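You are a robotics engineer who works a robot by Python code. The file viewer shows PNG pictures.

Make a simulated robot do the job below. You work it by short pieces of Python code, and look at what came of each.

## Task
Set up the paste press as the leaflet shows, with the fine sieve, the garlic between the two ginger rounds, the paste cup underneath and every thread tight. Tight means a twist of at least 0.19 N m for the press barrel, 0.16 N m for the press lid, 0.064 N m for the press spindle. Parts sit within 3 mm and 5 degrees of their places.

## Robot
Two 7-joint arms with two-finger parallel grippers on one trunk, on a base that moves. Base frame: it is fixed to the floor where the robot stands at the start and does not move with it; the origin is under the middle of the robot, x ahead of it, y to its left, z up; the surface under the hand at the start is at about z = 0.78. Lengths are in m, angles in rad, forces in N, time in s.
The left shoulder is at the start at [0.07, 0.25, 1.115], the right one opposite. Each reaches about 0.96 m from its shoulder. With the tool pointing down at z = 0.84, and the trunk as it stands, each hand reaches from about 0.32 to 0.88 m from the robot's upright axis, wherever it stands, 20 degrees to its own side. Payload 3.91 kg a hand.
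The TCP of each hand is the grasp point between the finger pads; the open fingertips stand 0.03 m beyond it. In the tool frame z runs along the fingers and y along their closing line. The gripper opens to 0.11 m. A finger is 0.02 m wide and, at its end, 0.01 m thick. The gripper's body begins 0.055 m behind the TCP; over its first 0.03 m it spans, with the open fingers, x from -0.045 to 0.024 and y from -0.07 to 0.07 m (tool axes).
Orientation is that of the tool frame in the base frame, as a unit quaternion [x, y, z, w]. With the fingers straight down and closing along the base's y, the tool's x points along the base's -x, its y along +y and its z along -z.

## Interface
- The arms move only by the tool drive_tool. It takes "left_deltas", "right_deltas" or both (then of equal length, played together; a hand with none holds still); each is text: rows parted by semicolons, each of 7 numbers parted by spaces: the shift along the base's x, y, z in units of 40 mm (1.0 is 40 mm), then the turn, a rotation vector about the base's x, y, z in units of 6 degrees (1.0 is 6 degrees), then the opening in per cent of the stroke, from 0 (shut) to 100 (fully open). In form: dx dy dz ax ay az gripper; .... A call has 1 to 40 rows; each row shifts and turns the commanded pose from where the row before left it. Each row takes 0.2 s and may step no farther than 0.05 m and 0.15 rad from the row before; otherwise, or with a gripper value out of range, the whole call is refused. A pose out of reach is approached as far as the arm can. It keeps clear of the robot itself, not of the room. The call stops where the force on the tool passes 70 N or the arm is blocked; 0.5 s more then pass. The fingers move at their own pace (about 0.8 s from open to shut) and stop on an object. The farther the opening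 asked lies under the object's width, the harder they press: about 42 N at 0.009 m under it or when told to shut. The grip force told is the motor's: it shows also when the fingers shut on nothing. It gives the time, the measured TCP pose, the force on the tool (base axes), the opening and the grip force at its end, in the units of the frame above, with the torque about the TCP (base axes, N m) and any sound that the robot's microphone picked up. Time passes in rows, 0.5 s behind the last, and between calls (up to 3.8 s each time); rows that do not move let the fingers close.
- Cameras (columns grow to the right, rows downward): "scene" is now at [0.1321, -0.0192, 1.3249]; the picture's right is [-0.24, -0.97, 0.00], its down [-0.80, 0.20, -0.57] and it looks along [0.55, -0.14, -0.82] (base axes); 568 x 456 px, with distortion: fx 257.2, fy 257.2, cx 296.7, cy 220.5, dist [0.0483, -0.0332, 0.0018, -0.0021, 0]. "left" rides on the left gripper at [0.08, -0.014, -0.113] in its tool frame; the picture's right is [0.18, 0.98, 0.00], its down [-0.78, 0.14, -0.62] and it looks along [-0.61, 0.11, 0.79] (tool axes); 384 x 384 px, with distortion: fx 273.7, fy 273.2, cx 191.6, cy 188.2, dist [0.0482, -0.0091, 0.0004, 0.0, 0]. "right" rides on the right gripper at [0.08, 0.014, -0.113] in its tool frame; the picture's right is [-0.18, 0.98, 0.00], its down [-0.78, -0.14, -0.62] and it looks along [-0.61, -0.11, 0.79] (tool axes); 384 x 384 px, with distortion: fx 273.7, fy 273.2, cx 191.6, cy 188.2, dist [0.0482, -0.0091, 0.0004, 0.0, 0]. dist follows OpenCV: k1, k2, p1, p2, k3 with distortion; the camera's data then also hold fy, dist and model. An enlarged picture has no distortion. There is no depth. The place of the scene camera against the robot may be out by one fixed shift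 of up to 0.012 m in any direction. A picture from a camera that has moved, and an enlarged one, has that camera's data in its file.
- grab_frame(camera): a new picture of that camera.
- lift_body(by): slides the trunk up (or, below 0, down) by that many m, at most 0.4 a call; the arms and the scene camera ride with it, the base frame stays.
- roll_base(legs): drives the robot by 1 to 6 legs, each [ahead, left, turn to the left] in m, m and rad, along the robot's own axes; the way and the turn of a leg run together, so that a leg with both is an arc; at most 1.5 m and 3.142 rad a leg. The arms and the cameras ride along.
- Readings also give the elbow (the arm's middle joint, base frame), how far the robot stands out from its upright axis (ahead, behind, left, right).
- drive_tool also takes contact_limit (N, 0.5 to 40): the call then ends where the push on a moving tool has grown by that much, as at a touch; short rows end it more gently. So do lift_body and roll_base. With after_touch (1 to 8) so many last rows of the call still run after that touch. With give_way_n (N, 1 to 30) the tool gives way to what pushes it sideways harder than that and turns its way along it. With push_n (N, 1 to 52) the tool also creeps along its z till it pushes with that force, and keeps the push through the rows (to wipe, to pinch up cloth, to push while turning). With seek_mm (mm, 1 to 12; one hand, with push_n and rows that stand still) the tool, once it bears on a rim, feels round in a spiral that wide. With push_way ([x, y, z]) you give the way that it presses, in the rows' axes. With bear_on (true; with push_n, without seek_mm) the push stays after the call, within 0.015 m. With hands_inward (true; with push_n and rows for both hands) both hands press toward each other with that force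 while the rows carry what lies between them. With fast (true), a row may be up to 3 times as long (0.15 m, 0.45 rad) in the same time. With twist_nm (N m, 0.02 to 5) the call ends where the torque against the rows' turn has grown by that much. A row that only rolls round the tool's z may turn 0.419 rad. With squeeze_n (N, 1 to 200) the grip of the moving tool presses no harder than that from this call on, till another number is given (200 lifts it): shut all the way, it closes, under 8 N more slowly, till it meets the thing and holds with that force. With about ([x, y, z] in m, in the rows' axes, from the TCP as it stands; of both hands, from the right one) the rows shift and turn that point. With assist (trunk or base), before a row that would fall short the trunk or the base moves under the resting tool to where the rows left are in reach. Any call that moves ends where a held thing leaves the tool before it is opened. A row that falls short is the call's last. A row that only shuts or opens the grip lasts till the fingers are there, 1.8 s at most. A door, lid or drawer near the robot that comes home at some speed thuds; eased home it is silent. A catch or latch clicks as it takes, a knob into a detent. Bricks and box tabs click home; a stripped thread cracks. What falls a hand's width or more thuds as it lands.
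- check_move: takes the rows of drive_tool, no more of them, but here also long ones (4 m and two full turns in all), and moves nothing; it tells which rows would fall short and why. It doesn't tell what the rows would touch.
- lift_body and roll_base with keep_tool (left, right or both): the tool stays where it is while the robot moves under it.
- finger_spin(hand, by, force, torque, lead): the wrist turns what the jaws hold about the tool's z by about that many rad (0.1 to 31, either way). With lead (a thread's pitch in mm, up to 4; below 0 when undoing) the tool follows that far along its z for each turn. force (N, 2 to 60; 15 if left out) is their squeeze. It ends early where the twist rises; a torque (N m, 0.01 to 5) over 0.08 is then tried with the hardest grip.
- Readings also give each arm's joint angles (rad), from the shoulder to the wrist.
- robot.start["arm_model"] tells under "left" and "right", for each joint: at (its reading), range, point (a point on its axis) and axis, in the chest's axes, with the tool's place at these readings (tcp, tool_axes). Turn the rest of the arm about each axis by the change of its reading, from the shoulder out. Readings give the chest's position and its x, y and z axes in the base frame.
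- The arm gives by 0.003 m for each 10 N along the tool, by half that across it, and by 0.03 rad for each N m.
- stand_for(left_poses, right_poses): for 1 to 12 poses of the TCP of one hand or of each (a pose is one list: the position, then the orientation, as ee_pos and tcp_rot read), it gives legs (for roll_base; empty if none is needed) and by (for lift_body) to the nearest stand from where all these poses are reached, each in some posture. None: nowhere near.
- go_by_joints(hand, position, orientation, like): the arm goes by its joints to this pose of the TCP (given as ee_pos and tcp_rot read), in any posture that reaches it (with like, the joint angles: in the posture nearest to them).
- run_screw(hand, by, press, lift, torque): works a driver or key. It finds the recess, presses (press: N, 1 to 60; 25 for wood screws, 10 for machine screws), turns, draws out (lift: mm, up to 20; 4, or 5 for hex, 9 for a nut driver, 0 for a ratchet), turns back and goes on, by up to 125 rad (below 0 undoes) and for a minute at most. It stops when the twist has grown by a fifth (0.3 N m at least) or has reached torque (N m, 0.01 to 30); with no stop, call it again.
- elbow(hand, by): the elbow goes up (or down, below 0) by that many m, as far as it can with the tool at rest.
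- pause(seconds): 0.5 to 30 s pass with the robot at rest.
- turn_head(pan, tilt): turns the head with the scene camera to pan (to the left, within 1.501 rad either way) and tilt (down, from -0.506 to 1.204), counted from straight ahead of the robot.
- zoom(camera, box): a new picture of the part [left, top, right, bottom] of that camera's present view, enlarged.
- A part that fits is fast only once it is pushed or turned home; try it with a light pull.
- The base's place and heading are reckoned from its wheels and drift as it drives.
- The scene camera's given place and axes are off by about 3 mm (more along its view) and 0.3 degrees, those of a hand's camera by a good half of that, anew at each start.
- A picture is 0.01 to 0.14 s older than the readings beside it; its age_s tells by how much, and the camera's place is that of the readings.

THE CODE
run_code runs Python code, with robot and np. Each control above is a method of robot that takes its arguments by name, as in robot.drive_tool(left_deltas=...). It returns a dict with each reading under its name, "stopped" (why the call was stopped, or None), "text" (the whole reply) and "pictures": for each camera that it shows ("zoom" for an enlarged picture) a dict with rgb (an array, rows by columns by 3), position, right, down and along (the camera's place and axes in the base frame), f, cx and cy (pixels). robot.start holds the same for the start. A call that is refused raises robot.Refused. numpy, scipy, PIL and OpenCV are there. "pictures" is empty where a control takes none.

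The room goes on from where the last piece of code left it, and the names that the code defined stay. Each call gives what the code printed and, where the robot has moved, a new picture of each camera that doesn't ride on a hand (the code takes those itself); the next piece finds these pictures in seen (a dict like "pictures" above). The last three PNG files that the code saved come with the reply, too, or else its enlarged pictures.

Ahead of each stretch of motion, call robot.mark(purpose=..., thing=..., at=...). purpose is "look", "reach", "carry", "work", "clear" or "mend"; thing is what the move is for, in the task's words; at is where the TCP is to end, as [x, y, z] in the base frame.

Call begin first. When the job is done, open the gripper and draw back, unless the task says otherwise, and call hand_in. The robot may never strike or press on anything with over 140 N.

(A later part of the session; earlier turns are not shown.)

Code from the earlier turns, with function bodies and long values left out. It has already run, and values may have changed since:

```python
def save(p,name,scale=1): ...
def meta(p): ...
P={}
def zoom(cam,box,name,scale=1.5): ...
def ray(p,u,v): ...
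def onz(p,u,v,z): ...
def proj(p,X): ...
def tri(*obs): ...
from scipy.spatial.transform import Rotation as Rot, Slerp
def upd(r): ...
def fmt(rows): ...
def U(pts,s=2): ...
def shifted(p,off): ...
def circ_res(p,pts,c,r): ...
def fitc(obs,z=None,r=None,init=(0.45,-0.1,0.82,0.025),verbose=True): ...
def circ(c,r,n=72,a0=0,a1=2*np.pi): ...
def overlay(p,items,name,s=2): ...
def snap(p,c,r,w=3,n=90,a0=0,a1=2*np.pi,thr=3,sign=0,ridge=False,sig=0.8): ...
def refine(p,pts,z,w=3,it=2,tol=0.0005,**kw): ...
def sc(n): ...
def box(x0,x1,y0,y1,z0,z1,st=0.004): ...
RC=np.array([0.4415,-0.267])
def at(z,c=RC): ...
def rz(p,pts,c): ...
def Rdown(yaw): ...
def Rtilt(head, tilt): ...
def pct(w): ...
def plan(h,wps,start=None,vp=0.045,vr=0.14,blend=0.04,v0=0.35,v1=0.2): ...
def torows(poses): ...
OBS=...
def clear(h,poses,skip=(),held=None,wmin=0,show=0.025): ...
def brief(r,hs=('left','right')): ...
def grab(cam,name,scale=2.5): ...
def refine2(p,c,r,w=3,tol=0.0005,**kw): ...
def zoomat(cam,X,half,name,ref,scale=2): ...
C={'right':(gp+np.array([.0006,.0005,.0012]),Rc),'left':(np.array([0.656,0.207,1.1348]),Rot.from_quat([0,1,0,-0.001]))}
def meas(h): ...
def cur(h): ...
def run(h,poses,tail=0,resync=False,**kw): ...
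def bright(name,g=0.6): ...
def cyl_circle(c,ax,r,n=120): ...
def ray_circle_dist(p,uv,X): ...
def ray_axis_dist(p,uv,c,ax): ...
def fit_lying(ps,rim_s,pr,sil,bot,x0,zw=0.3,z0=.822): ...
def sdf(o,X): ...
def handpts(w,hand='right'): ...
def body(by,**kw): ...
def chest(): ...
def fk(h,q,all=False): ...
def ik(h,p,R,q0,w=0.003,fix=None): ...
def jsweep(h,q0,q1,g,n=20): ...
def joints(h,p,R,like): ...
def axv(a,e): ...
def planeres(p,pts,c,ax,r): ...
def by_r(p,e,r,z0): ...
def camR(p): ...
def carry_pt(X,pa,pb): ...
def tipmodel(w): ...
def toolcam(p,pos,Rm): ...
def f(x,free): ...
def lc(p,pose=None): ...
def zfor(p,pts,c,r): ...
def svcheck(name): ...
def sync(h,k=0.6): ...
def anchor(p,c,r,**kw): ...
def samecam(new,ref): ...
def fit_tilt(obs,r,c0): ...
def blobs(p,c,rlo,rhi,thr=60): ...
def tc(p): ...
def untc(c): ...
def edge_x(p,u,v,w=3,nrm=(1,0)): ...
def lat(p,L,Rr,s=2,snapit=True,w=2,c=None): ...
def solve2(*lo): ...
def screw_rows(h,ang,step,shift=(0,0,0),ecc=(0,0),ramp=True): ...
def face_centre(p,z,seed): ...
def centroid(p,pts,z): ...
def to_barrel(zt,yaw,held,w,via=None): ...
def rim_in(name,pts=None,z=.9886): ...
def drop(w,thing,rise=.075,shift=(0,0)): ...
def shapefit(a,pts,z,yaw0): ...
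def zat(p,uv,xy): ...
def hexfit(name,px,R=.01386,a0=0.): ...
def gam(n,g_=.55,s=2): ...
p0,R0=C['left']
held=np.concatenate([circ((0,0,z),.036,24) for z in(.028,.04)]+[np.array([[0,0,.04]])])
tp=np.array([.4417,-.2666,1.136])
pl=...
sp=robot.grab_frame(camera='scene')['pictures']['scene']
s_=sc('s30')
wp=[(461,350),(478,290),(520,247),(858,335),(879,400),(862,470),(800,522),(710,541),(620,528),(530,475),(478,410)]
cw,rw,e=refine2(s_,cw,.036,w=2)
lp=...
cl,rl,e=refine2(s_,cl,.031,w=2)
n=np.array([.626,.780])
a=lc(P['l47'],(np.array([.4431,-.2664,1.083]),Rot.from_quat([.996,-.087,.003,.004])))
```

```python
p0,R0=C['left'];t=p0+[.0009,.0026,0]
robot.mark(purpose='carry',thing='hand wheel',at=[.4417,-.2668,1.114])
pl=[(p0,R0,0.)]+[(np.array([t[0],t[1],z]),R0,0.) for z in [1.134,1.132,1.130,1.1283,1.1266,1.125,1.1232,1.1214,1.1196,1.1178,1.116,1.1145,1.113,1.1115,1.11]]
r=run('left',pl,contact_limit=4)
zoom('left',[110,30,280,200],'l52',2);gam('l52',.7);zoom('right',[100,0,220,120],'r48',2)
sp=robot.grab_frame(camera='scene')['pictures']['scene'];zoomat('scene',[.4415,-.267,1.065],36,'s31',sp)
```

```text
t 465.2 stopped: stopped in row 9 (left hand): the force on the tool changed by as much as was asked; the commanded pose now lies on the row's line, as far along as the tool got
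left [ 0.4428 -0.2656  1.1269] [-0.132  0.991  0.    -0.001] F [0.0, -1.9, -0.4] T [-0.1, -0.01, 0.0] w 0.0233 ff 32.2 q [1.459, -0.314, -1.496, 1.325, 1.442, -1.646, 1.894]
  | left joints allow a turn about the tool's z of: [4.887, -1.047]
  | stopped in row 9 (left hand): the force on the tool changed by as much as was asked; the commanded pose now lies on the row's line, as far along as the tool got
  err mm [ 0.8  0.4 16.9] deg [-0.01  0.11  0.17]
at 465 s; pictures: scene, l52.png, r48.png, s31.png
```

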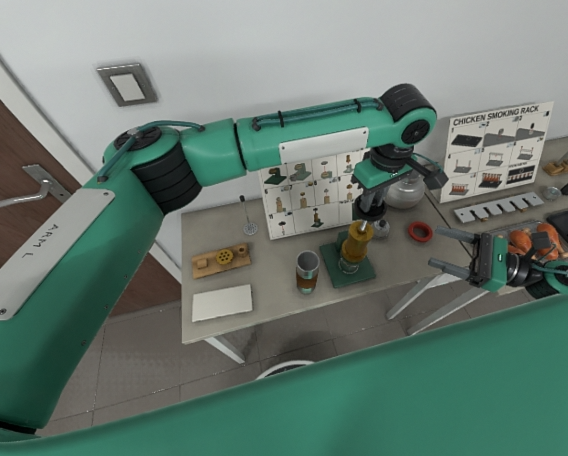

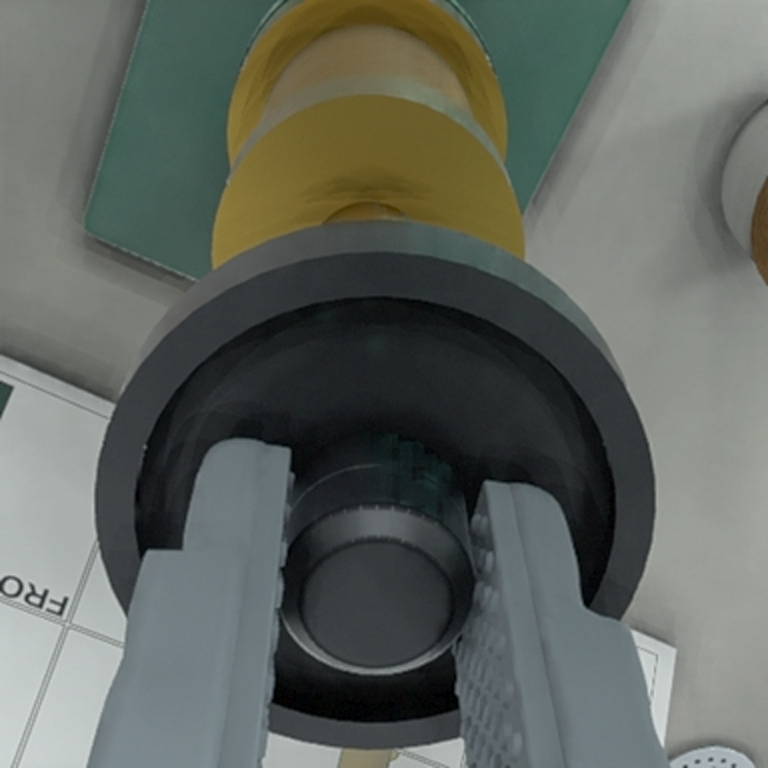

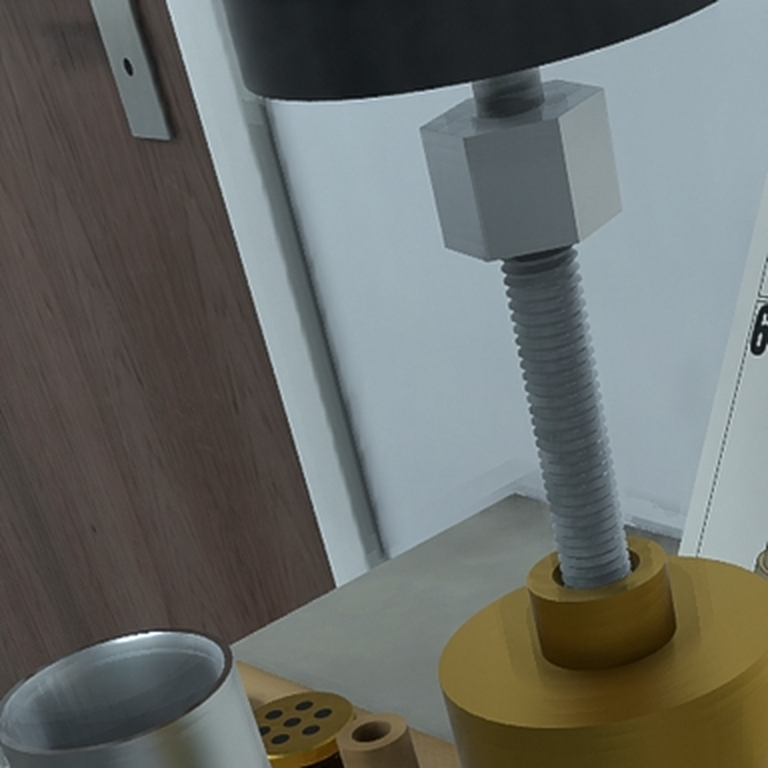

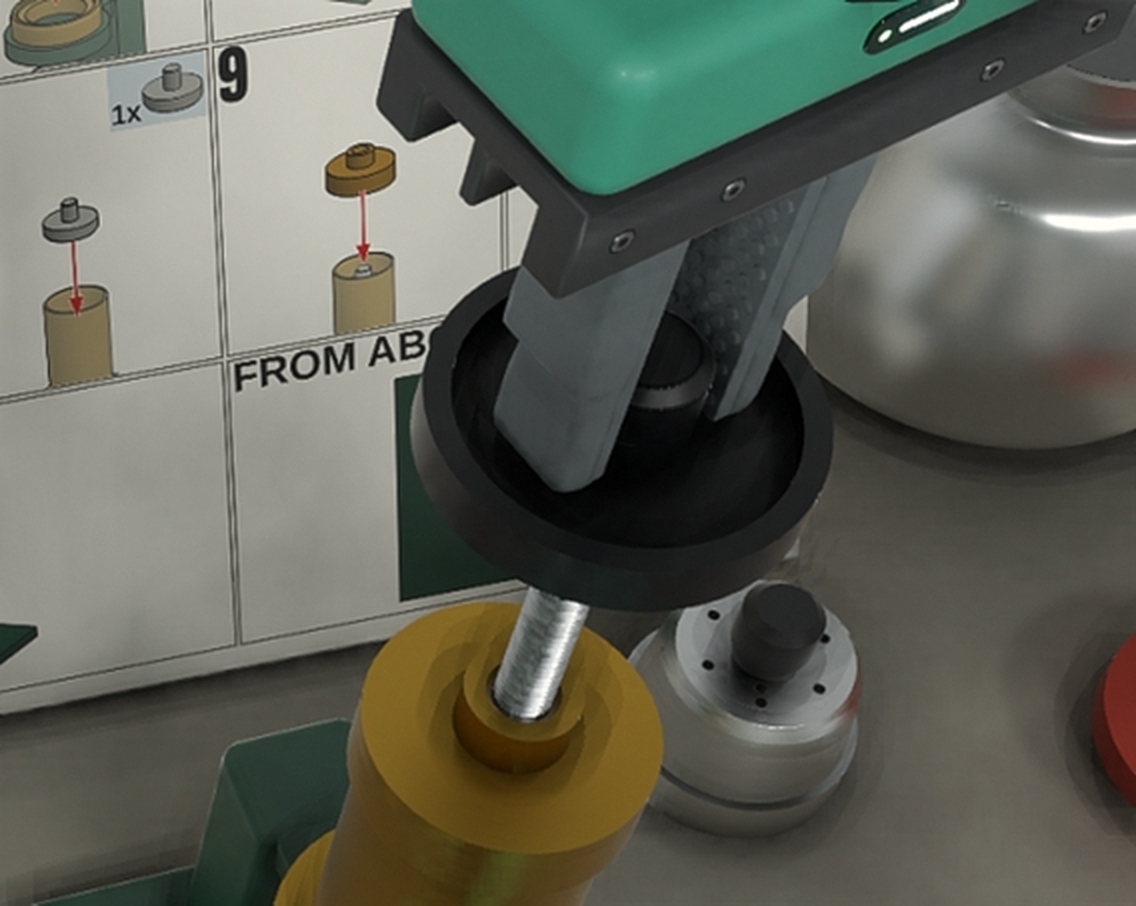

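```python
def wheel_off(ls,ss,rs=None):
    s_=sc(ss);zw=meas('left')[0][2]-.028
    cw,rw,e=refine2(s_,np.array([*meas('left')[0][:2],zw]),.036,w=4);cw,rw,e=refine2(s_,cw,.036,w=2)
    cl,rl,e=refine2(s_,np.array([.4419,-.2662,.9926]),.031,w=4);cl,rl,e=refine2(s_,cl,.031,w=2)
    overlay(s_,[circ(cw,rw,60),circ(cl,rl,60)],'o.png',2)
    print('scene lateral wheel-lid',1000*(cw-cl)[:2]@n)
    pose=meas('left');a=lc(P[ls],pose)
    c1,_=fitc([(a,U([(95,500),(120,400),(205,302),(375,252),(535,302),(625,402),(655,505),(640,590),(455,738),(370,748),(285,738)]))],r=.036,init=(0,0,1.107,.036))
    return a,c1
a,c1=wheel_off('l52','s31')
c2,r2=fitc([(a,U([(212,255),(226,190),(280,123),(368,95),(456,123),(510,190),(524,250)]))],z=.9926);c2,r2,e=refine2(a,c2,r2,w=2);print(np.round(1000*(c1-c2)[:2],2))
b=P['r48'];lat(b,[(474,92),(477,106)],[(540,78),(543,95)],w=2)
o=np.array(b['position']);d0=RC[:2]-o[:2];D=np.linalg.norm(d0);a0=np.arctan2(d0[1],d0[0])
for uv in U([(228,20),(236,55),(241,75)]):
    uv=edge_x(b,*uv,w=2);d=ray(b,*uv)[1];az=np.arctan2(d[1],d[0])-a0;print('wheel off',1000*D*(az-np.arcsin(.036/D)))
```

```text
49 pts c [ 0.4412 -0.2649  1.0989] r 0.0360 rms 0.09
49 pts c [ 0.4412 -0.2649  1.0989] r 0.0360 rms 0.09
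80 pts c [ 0.4419 -0.2664  0.9926] r 0.0307 rms 0.12
82 pts c [ 0.4419 -0.2664  0.9926] r 0.0307 rms 0.11
scene lateral wheel-lid 0.7593839615177309
c [ 0.4424 -0.2657  1.0987] r 0.036 rms mm 0.3
c [ 0.4426 -0.2662  0.9926] r 0.0306 rms mm 0.07
44 pts c [ 0.4426 -0.2661  0.9926] r 0.0309 rms 0.11
[-0.19  0.4 ]
  az 53 off -0.24 r 4.83
wheel off -0.3365703780674347
wheel off -0.36375220279607506
wheel off -0.2699888269282742
at 465 s; pictures: o.png
```

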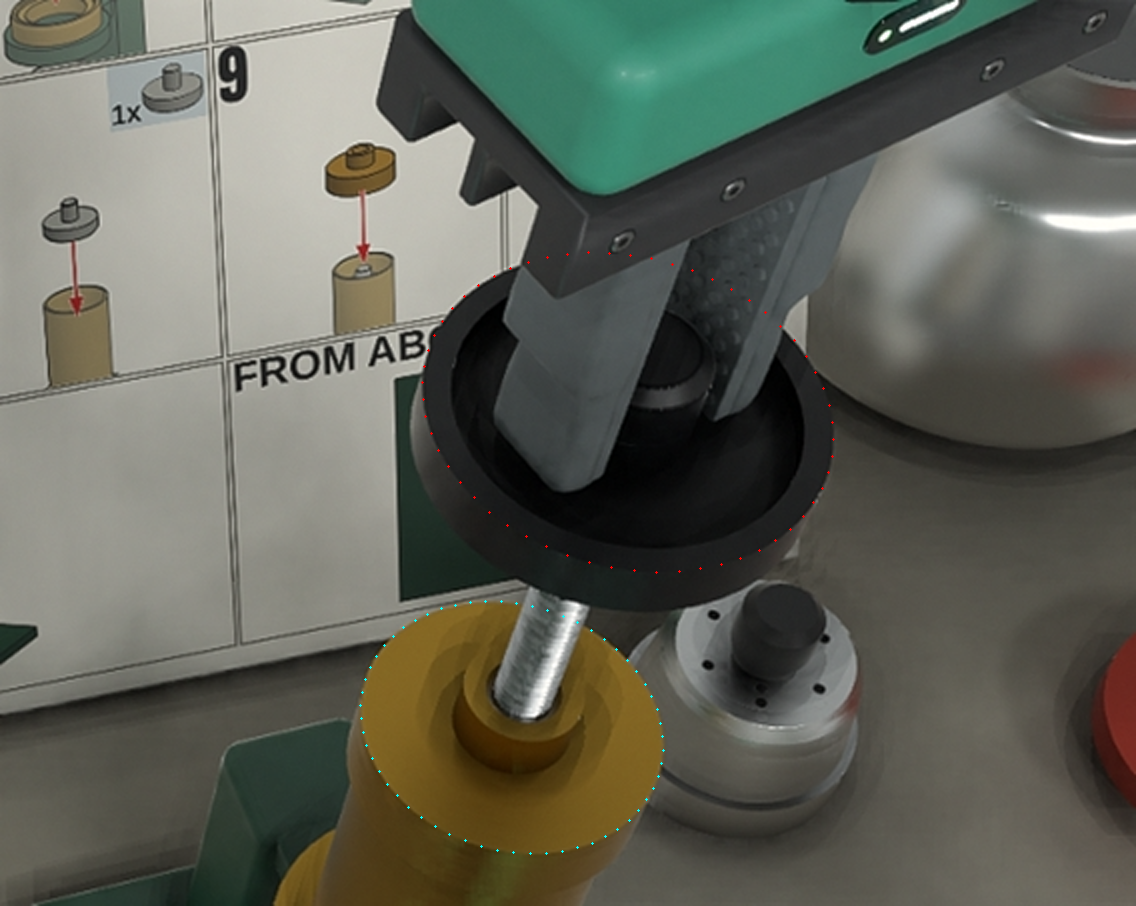

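```python
p0=meas('left')[0];R0=Rdown(15);t=p0+[-.0004,-.0008,0]
robot.mark(purpose='work',thing='hand wheel',at=[.4422,-.2664,1.114])
pl=[(p0,R0,0.)]+[(np.array([t[0],t[1],z]),R0,0.) for z in [1.126,1.124,1.122,1.120,1.118,1.1162,1.1145,1.113,1.1115,1.110,1.1085]]
r=run('left',pl,contact_limit=10)
zoom('left',[110,30,280,200],'l53',2);gam('l53',.7);zoom('right',[100,0,220,120],'r49',2)
```

```text
t 467.6 stopped: stopped in row 10 (left hand): the force on the tool changed by as much as was asked; the commanded pose now lies on the row's line, as far along as the tool got
left [ 0.4432 -0.2657  1.1151] [-0.133  0.991 -0.001 -0.002] F [-1.4, -0.9, 0.3] T [-0.01, 0.04, -0.02] w 0.0233 ff 32.1 q [1.442, -0.314, -1.506, 1.319, 1.428, -1.635, 1.89]
  | left joints allow a turn about the tool's z of: [4.887, -1.047]
  | heard: snap
  | stopped in row 10 (left hand): the force on the tool changed by as much as was asked; the commanded pose now lies on the row's line, as far along as the tool got
  err mm [0.8 0.7 6.6] deg [-0.14  0.21  0.29]
at 468 s; pictures: scene, l53.png, r49.png
```

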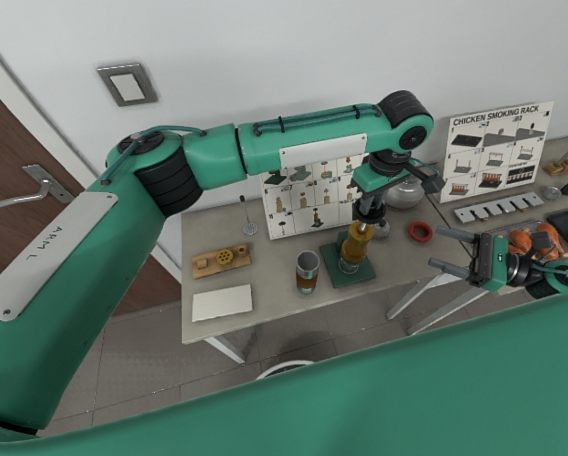

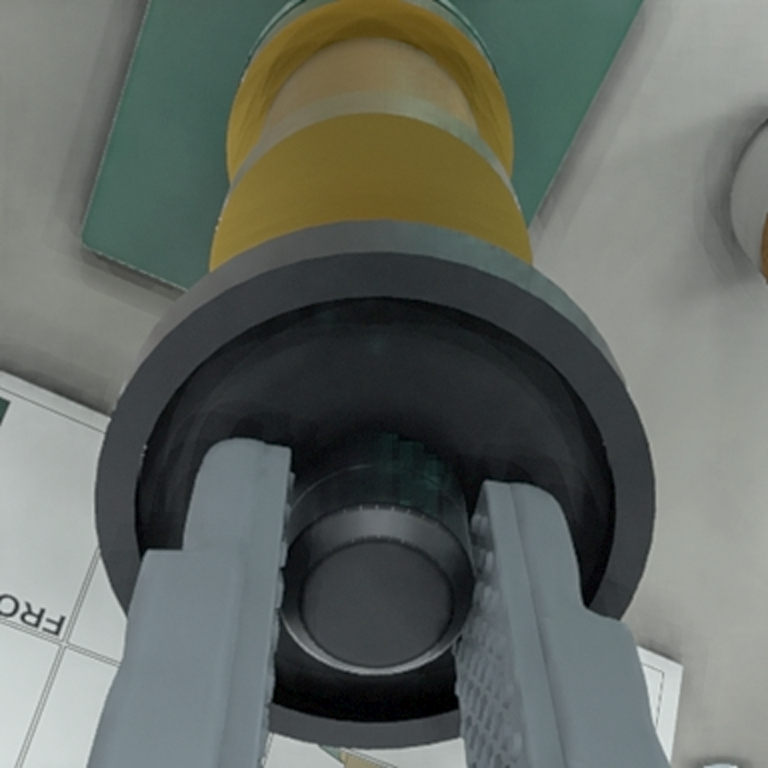

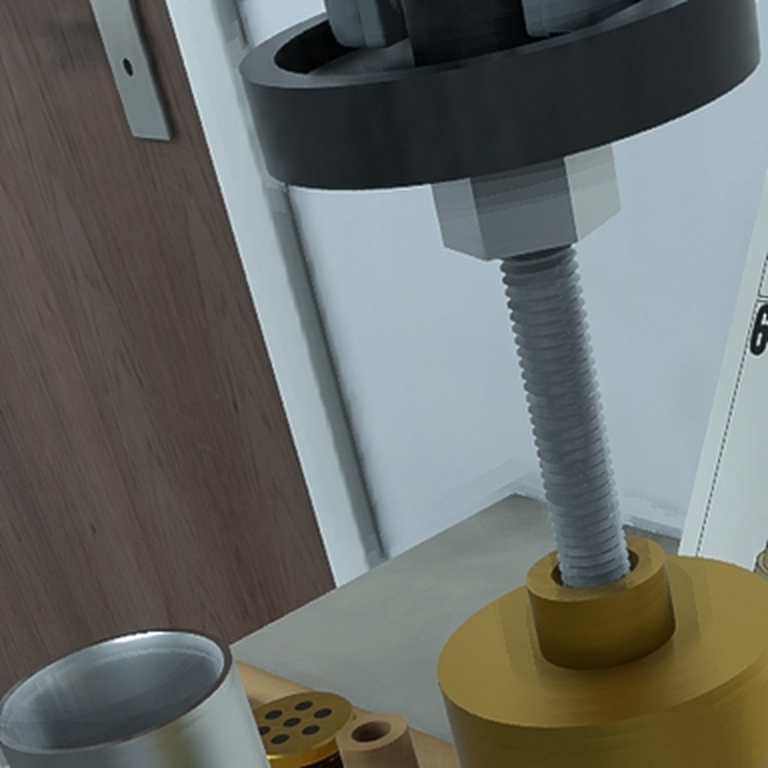

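```python
b=P['r49'];ax=np.array([.4416,-.2671]);d=ax-np.array(b['position'])[:2];d/=np.linalg.norm(d)
for z in (1.074,1.075,1.076,1.077):
    print(z,np.round(1000*circ_res(b,U([(290,186),(380,189),(460,179),(560,158),(650,131),(720,99)]),np.array([ax[0],ax[1],z]),.036),1))
p0=meas('left')[0];R0=Rdown(15)
robot.mark(purpose='work',thing='hand wheel',at=[float(p0[0]),float(p0[1]),float(p0[2])+.001])
pl=[(p0+[0,0,.0005*k],R0,0.) for k in range(6)]
r=run('left',pl,contact_limit=2)
zoom('right',[100,0,220,120],'r50',2)
```

```text
1.074 [-1.4 -4.5 -5.8 -5.8 -4.4 -2.8]
1.075 [ 0.1 -1.  -1.6 -1.5 -0.8 -0.5]
1.076 [2.1 2.7 2.6 2.8 3.  2.2]
1.077 [4.5 6.5 6.9 7.1 6.9 5.2]
t 468.5 stopped: stopped in row 2 (left hand): the force on the tool changed by as much as was asked; the commanded pose now lies on the row's line, as far along as the tool got
left [ 0.4433 -0.2657  1.1152] [-0.132  0.991  0.    -0.003] F [-1.4, -1.2, 0.1] T [-0.01, 0.06, 0.0] w 0.0233 ff 32.6 q [1.442, -0.316, -1.506, 1.318, 1.429, -1.637, 1.89]
  | left joints allow a turn about the tool's z of: [4.887, -1.047]
  | stopped in row 2 (left hand): the force on the tool changed by as much as was asked; the commanded pose now lies on the row's line, as far along as the tool got
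  err mm [ 0.1  0.  -2.4] deg [-0.04  0.34  0.17]
at 469 s; pictures: scene, r50.png
```

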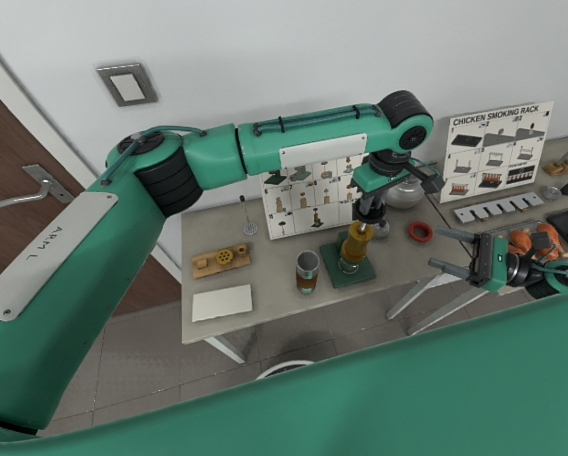

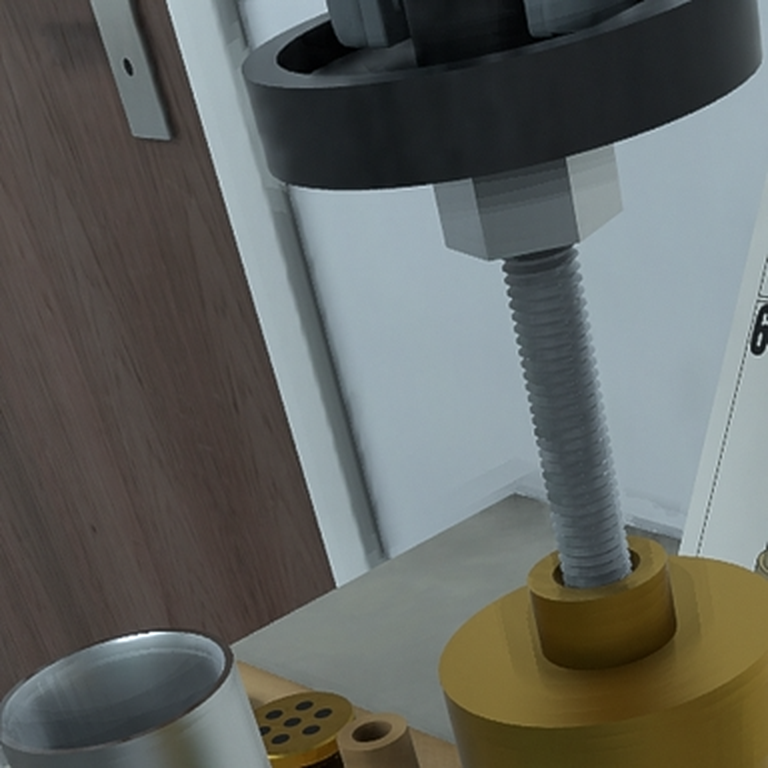

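```python
OBS['wheel']=('c',.4416,-.267,.036,1.075,1.103)
p0=meas('left')[0];R0=Rdown(15);w=pct(.032);C['left']=(p0,R0)
end=np.array([.40,-.07,1.18])
robot.mark(purpose='clear',thing='hand wheel',at=list(map(float,end)))
up=[(p0,R0,0.),(p0,R0,w),(p0+[0,0,.008],R0,w),(p0+[0,0,.026],R0,w)]
pl=up+plan('left',[(p0+[0,0,.068],None,pct(.04),.025),(end,None,pct(.09))],start=up[-1],vp=.04,v0=.55)[1:]
clear('left',pl[4:],show=.05);print(robot.check_move(left_deltas=fmt(torows(pl)))['text'])
r=run('left',pl)
grab('right','r51',2)
sp=robot.grab_frame(camera='scene')['pictures']['scene'];zoomat('scene',[.4415,-.267,.96],62,'s32',sp);zoomat('scene',[.50,-.10,.85],120,'s33',sp)
```

```text
rows 7 clear: {'wheel': (np.float64(39.6), 0, 'tip')}
every row is in reach
t 471.4 stopped: None
left [ 0.3981 -0.0695  1.18  ] [-0.132  0.991  0.001  0.002] F [0.0, -0.2, 0.1] T [0.04, 0.03, 0.05] w 0.0904 ff 0.0 q [1.518, 0.147, -1.405, 1.976, 1.583, -1.74, 2.089]
  | left joints allow a turn about the tool's z of: [5.061, -0.873]
  err mm [-1.9  0.5  0. ] deg [ 0.14 -0.21  0.17]
at 471 s; pictures: scene, r51.png, s32.png, s33.png
```

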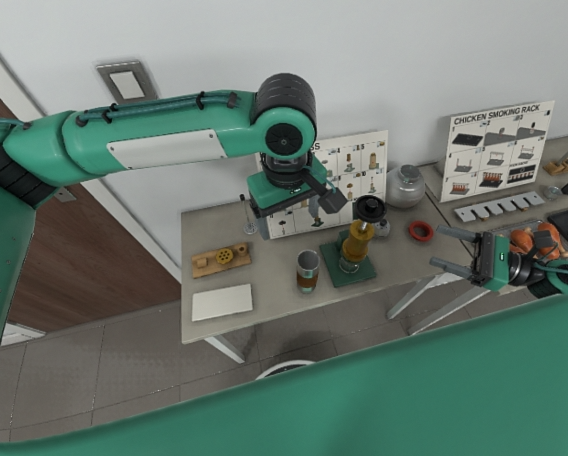

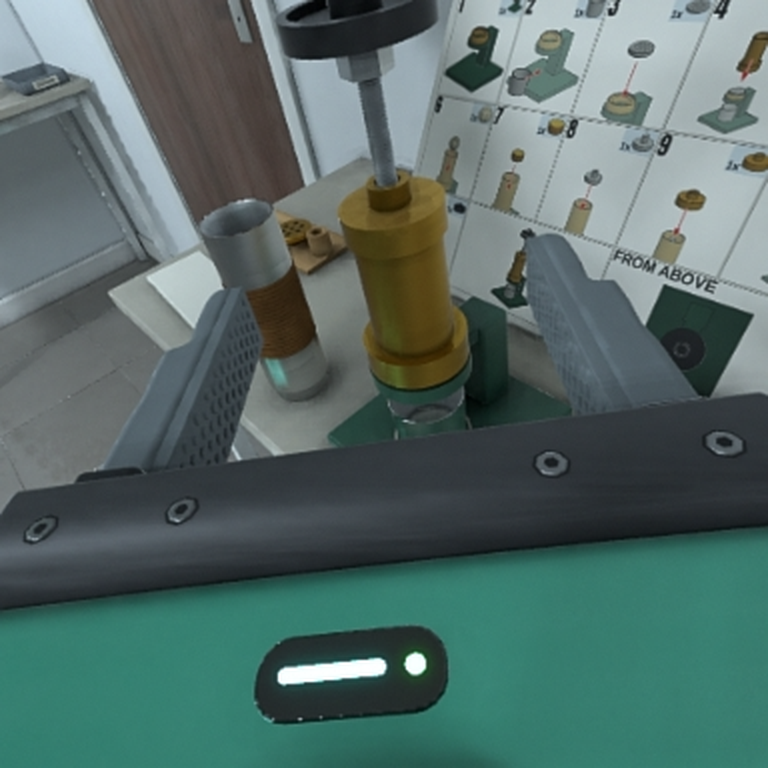

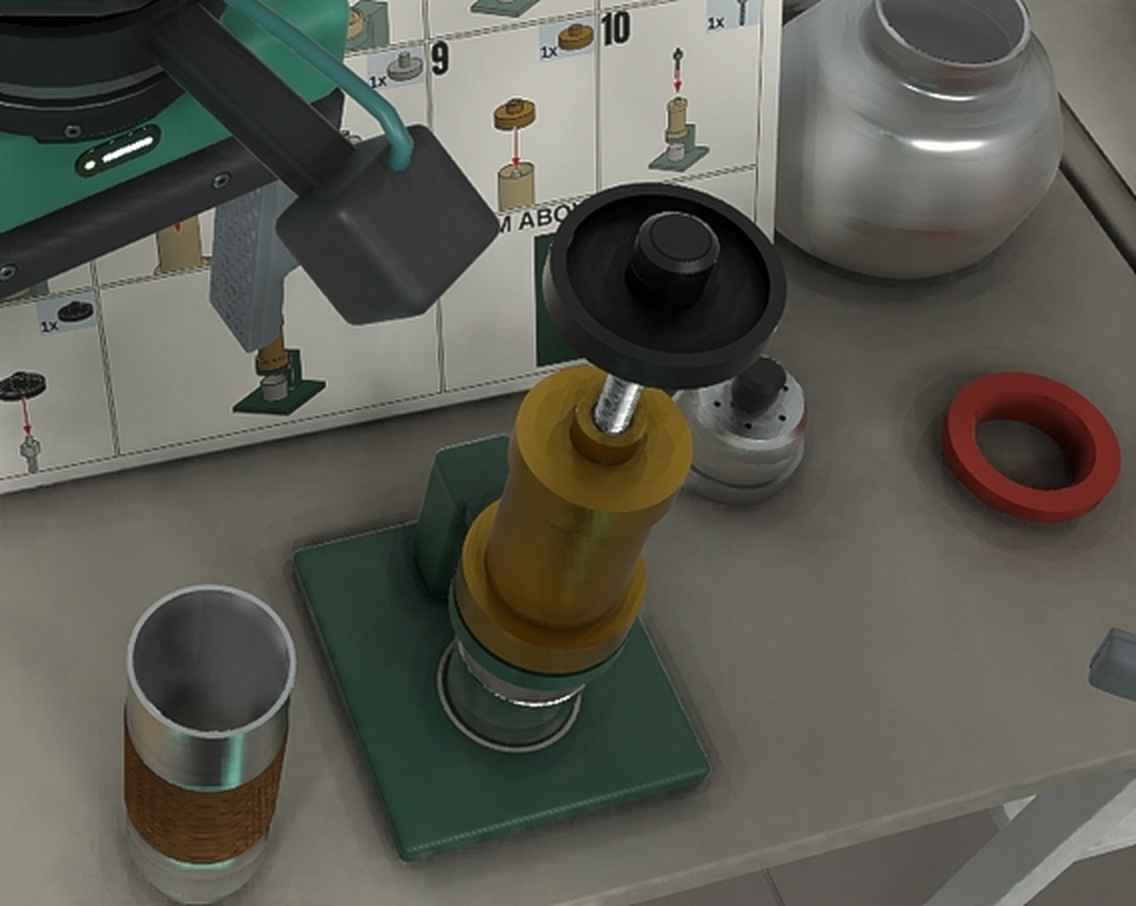

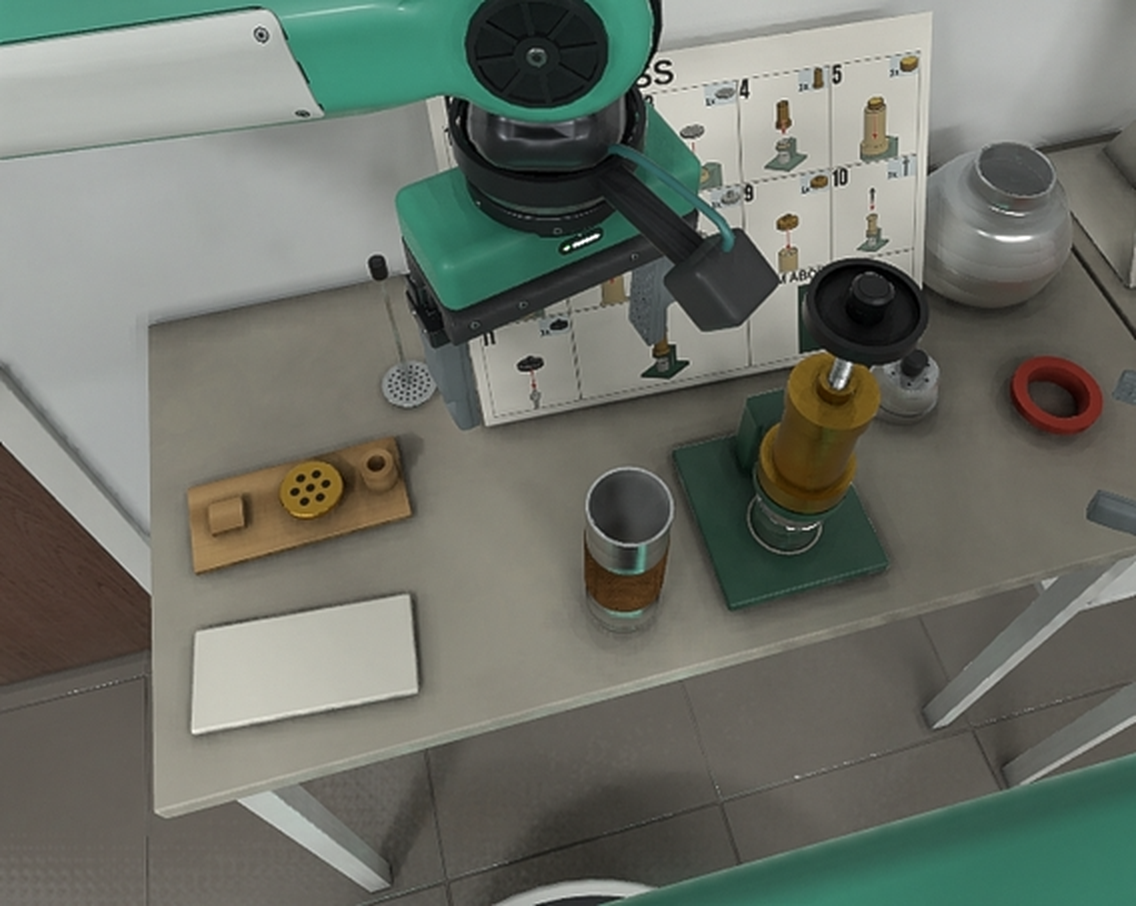

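```python
zoomat('scene',[.4415,-.267,.81],20,'s34',sp)
b=zoom('right',[100,0,220,120],'r52',2)
print(np.round(1000*circ_res(b,np.array([edge_x(b,*uv,w=1) if False else uv for uv in U([(290,186),(380,189),(460,179),(560,158),(650,131),(720,99)])]),np.array([.4416,-.2671,1.0753]),.036),1))
zoom('right',[175,150,255,230],'r53',2)
```

```text
[ 0.6  0.3 -0.   0.1  0.7  0.6]
at 471 s; pictures: s34.png, r52.png, r53.png
```

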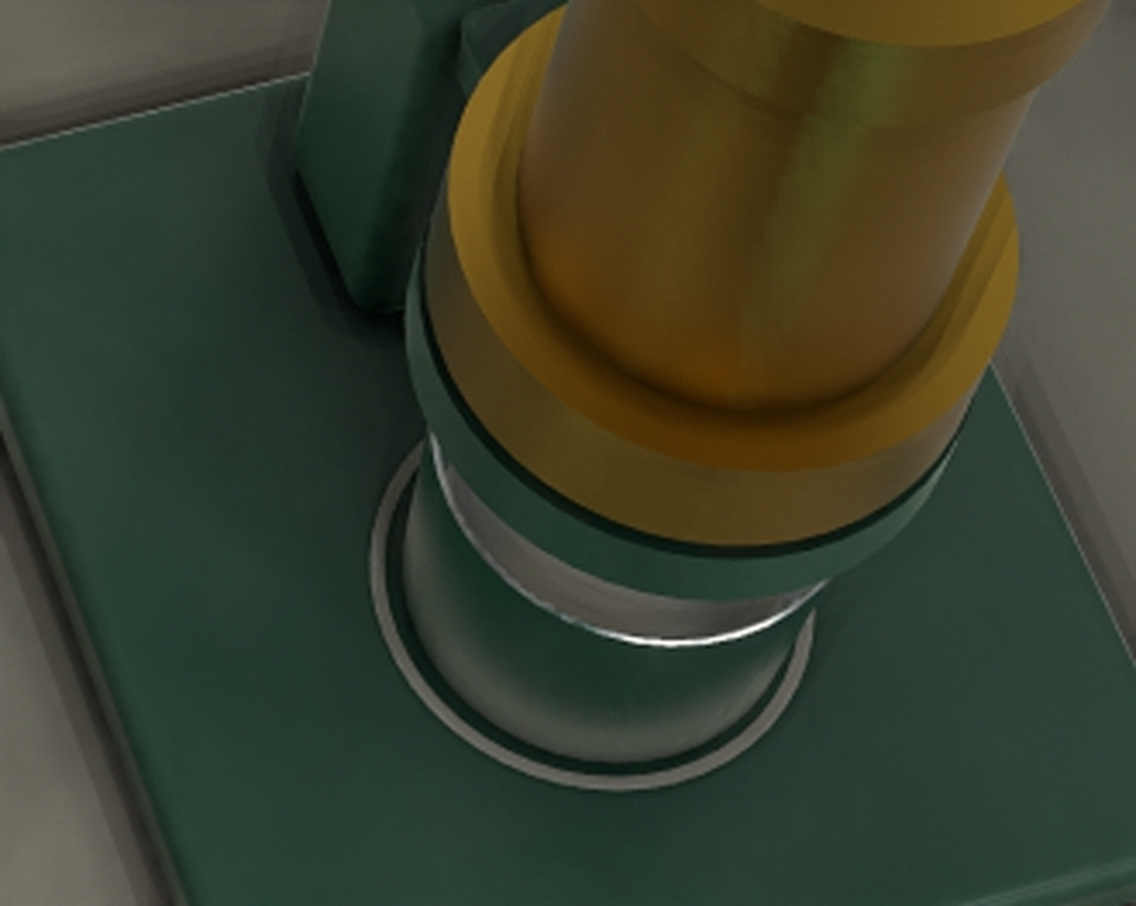

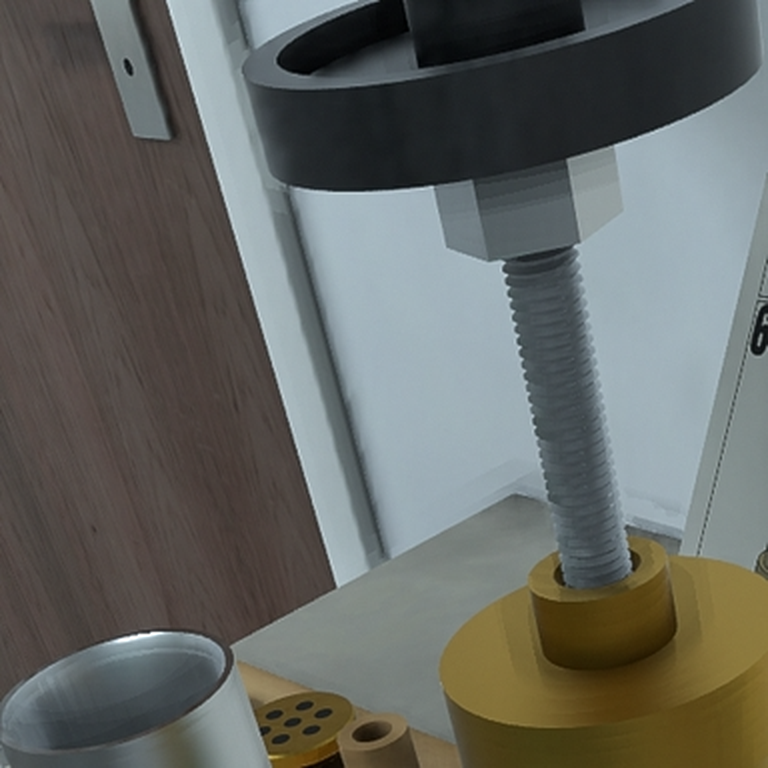

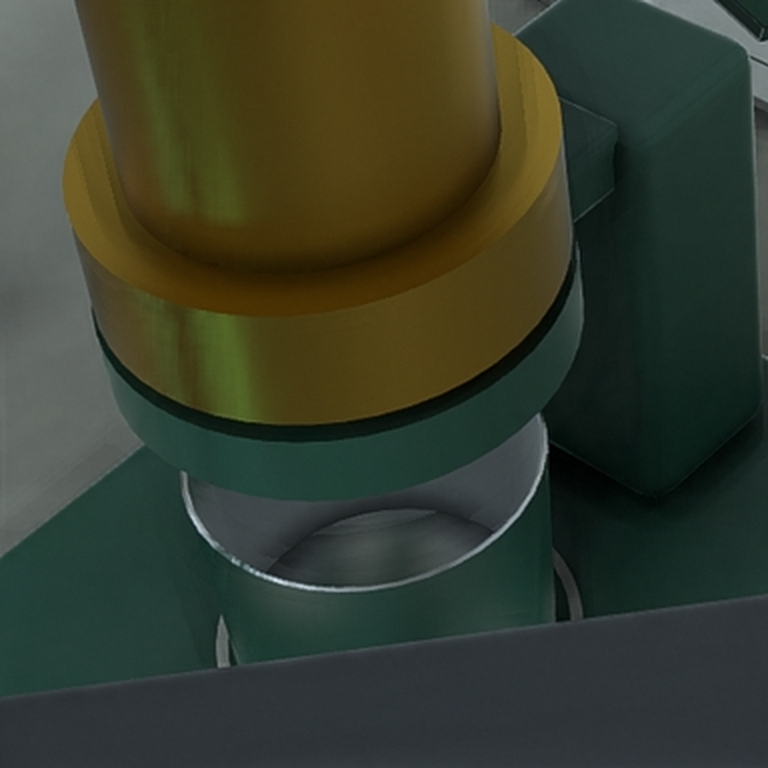

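Request:
hand_in()

```text
Handed in.
```

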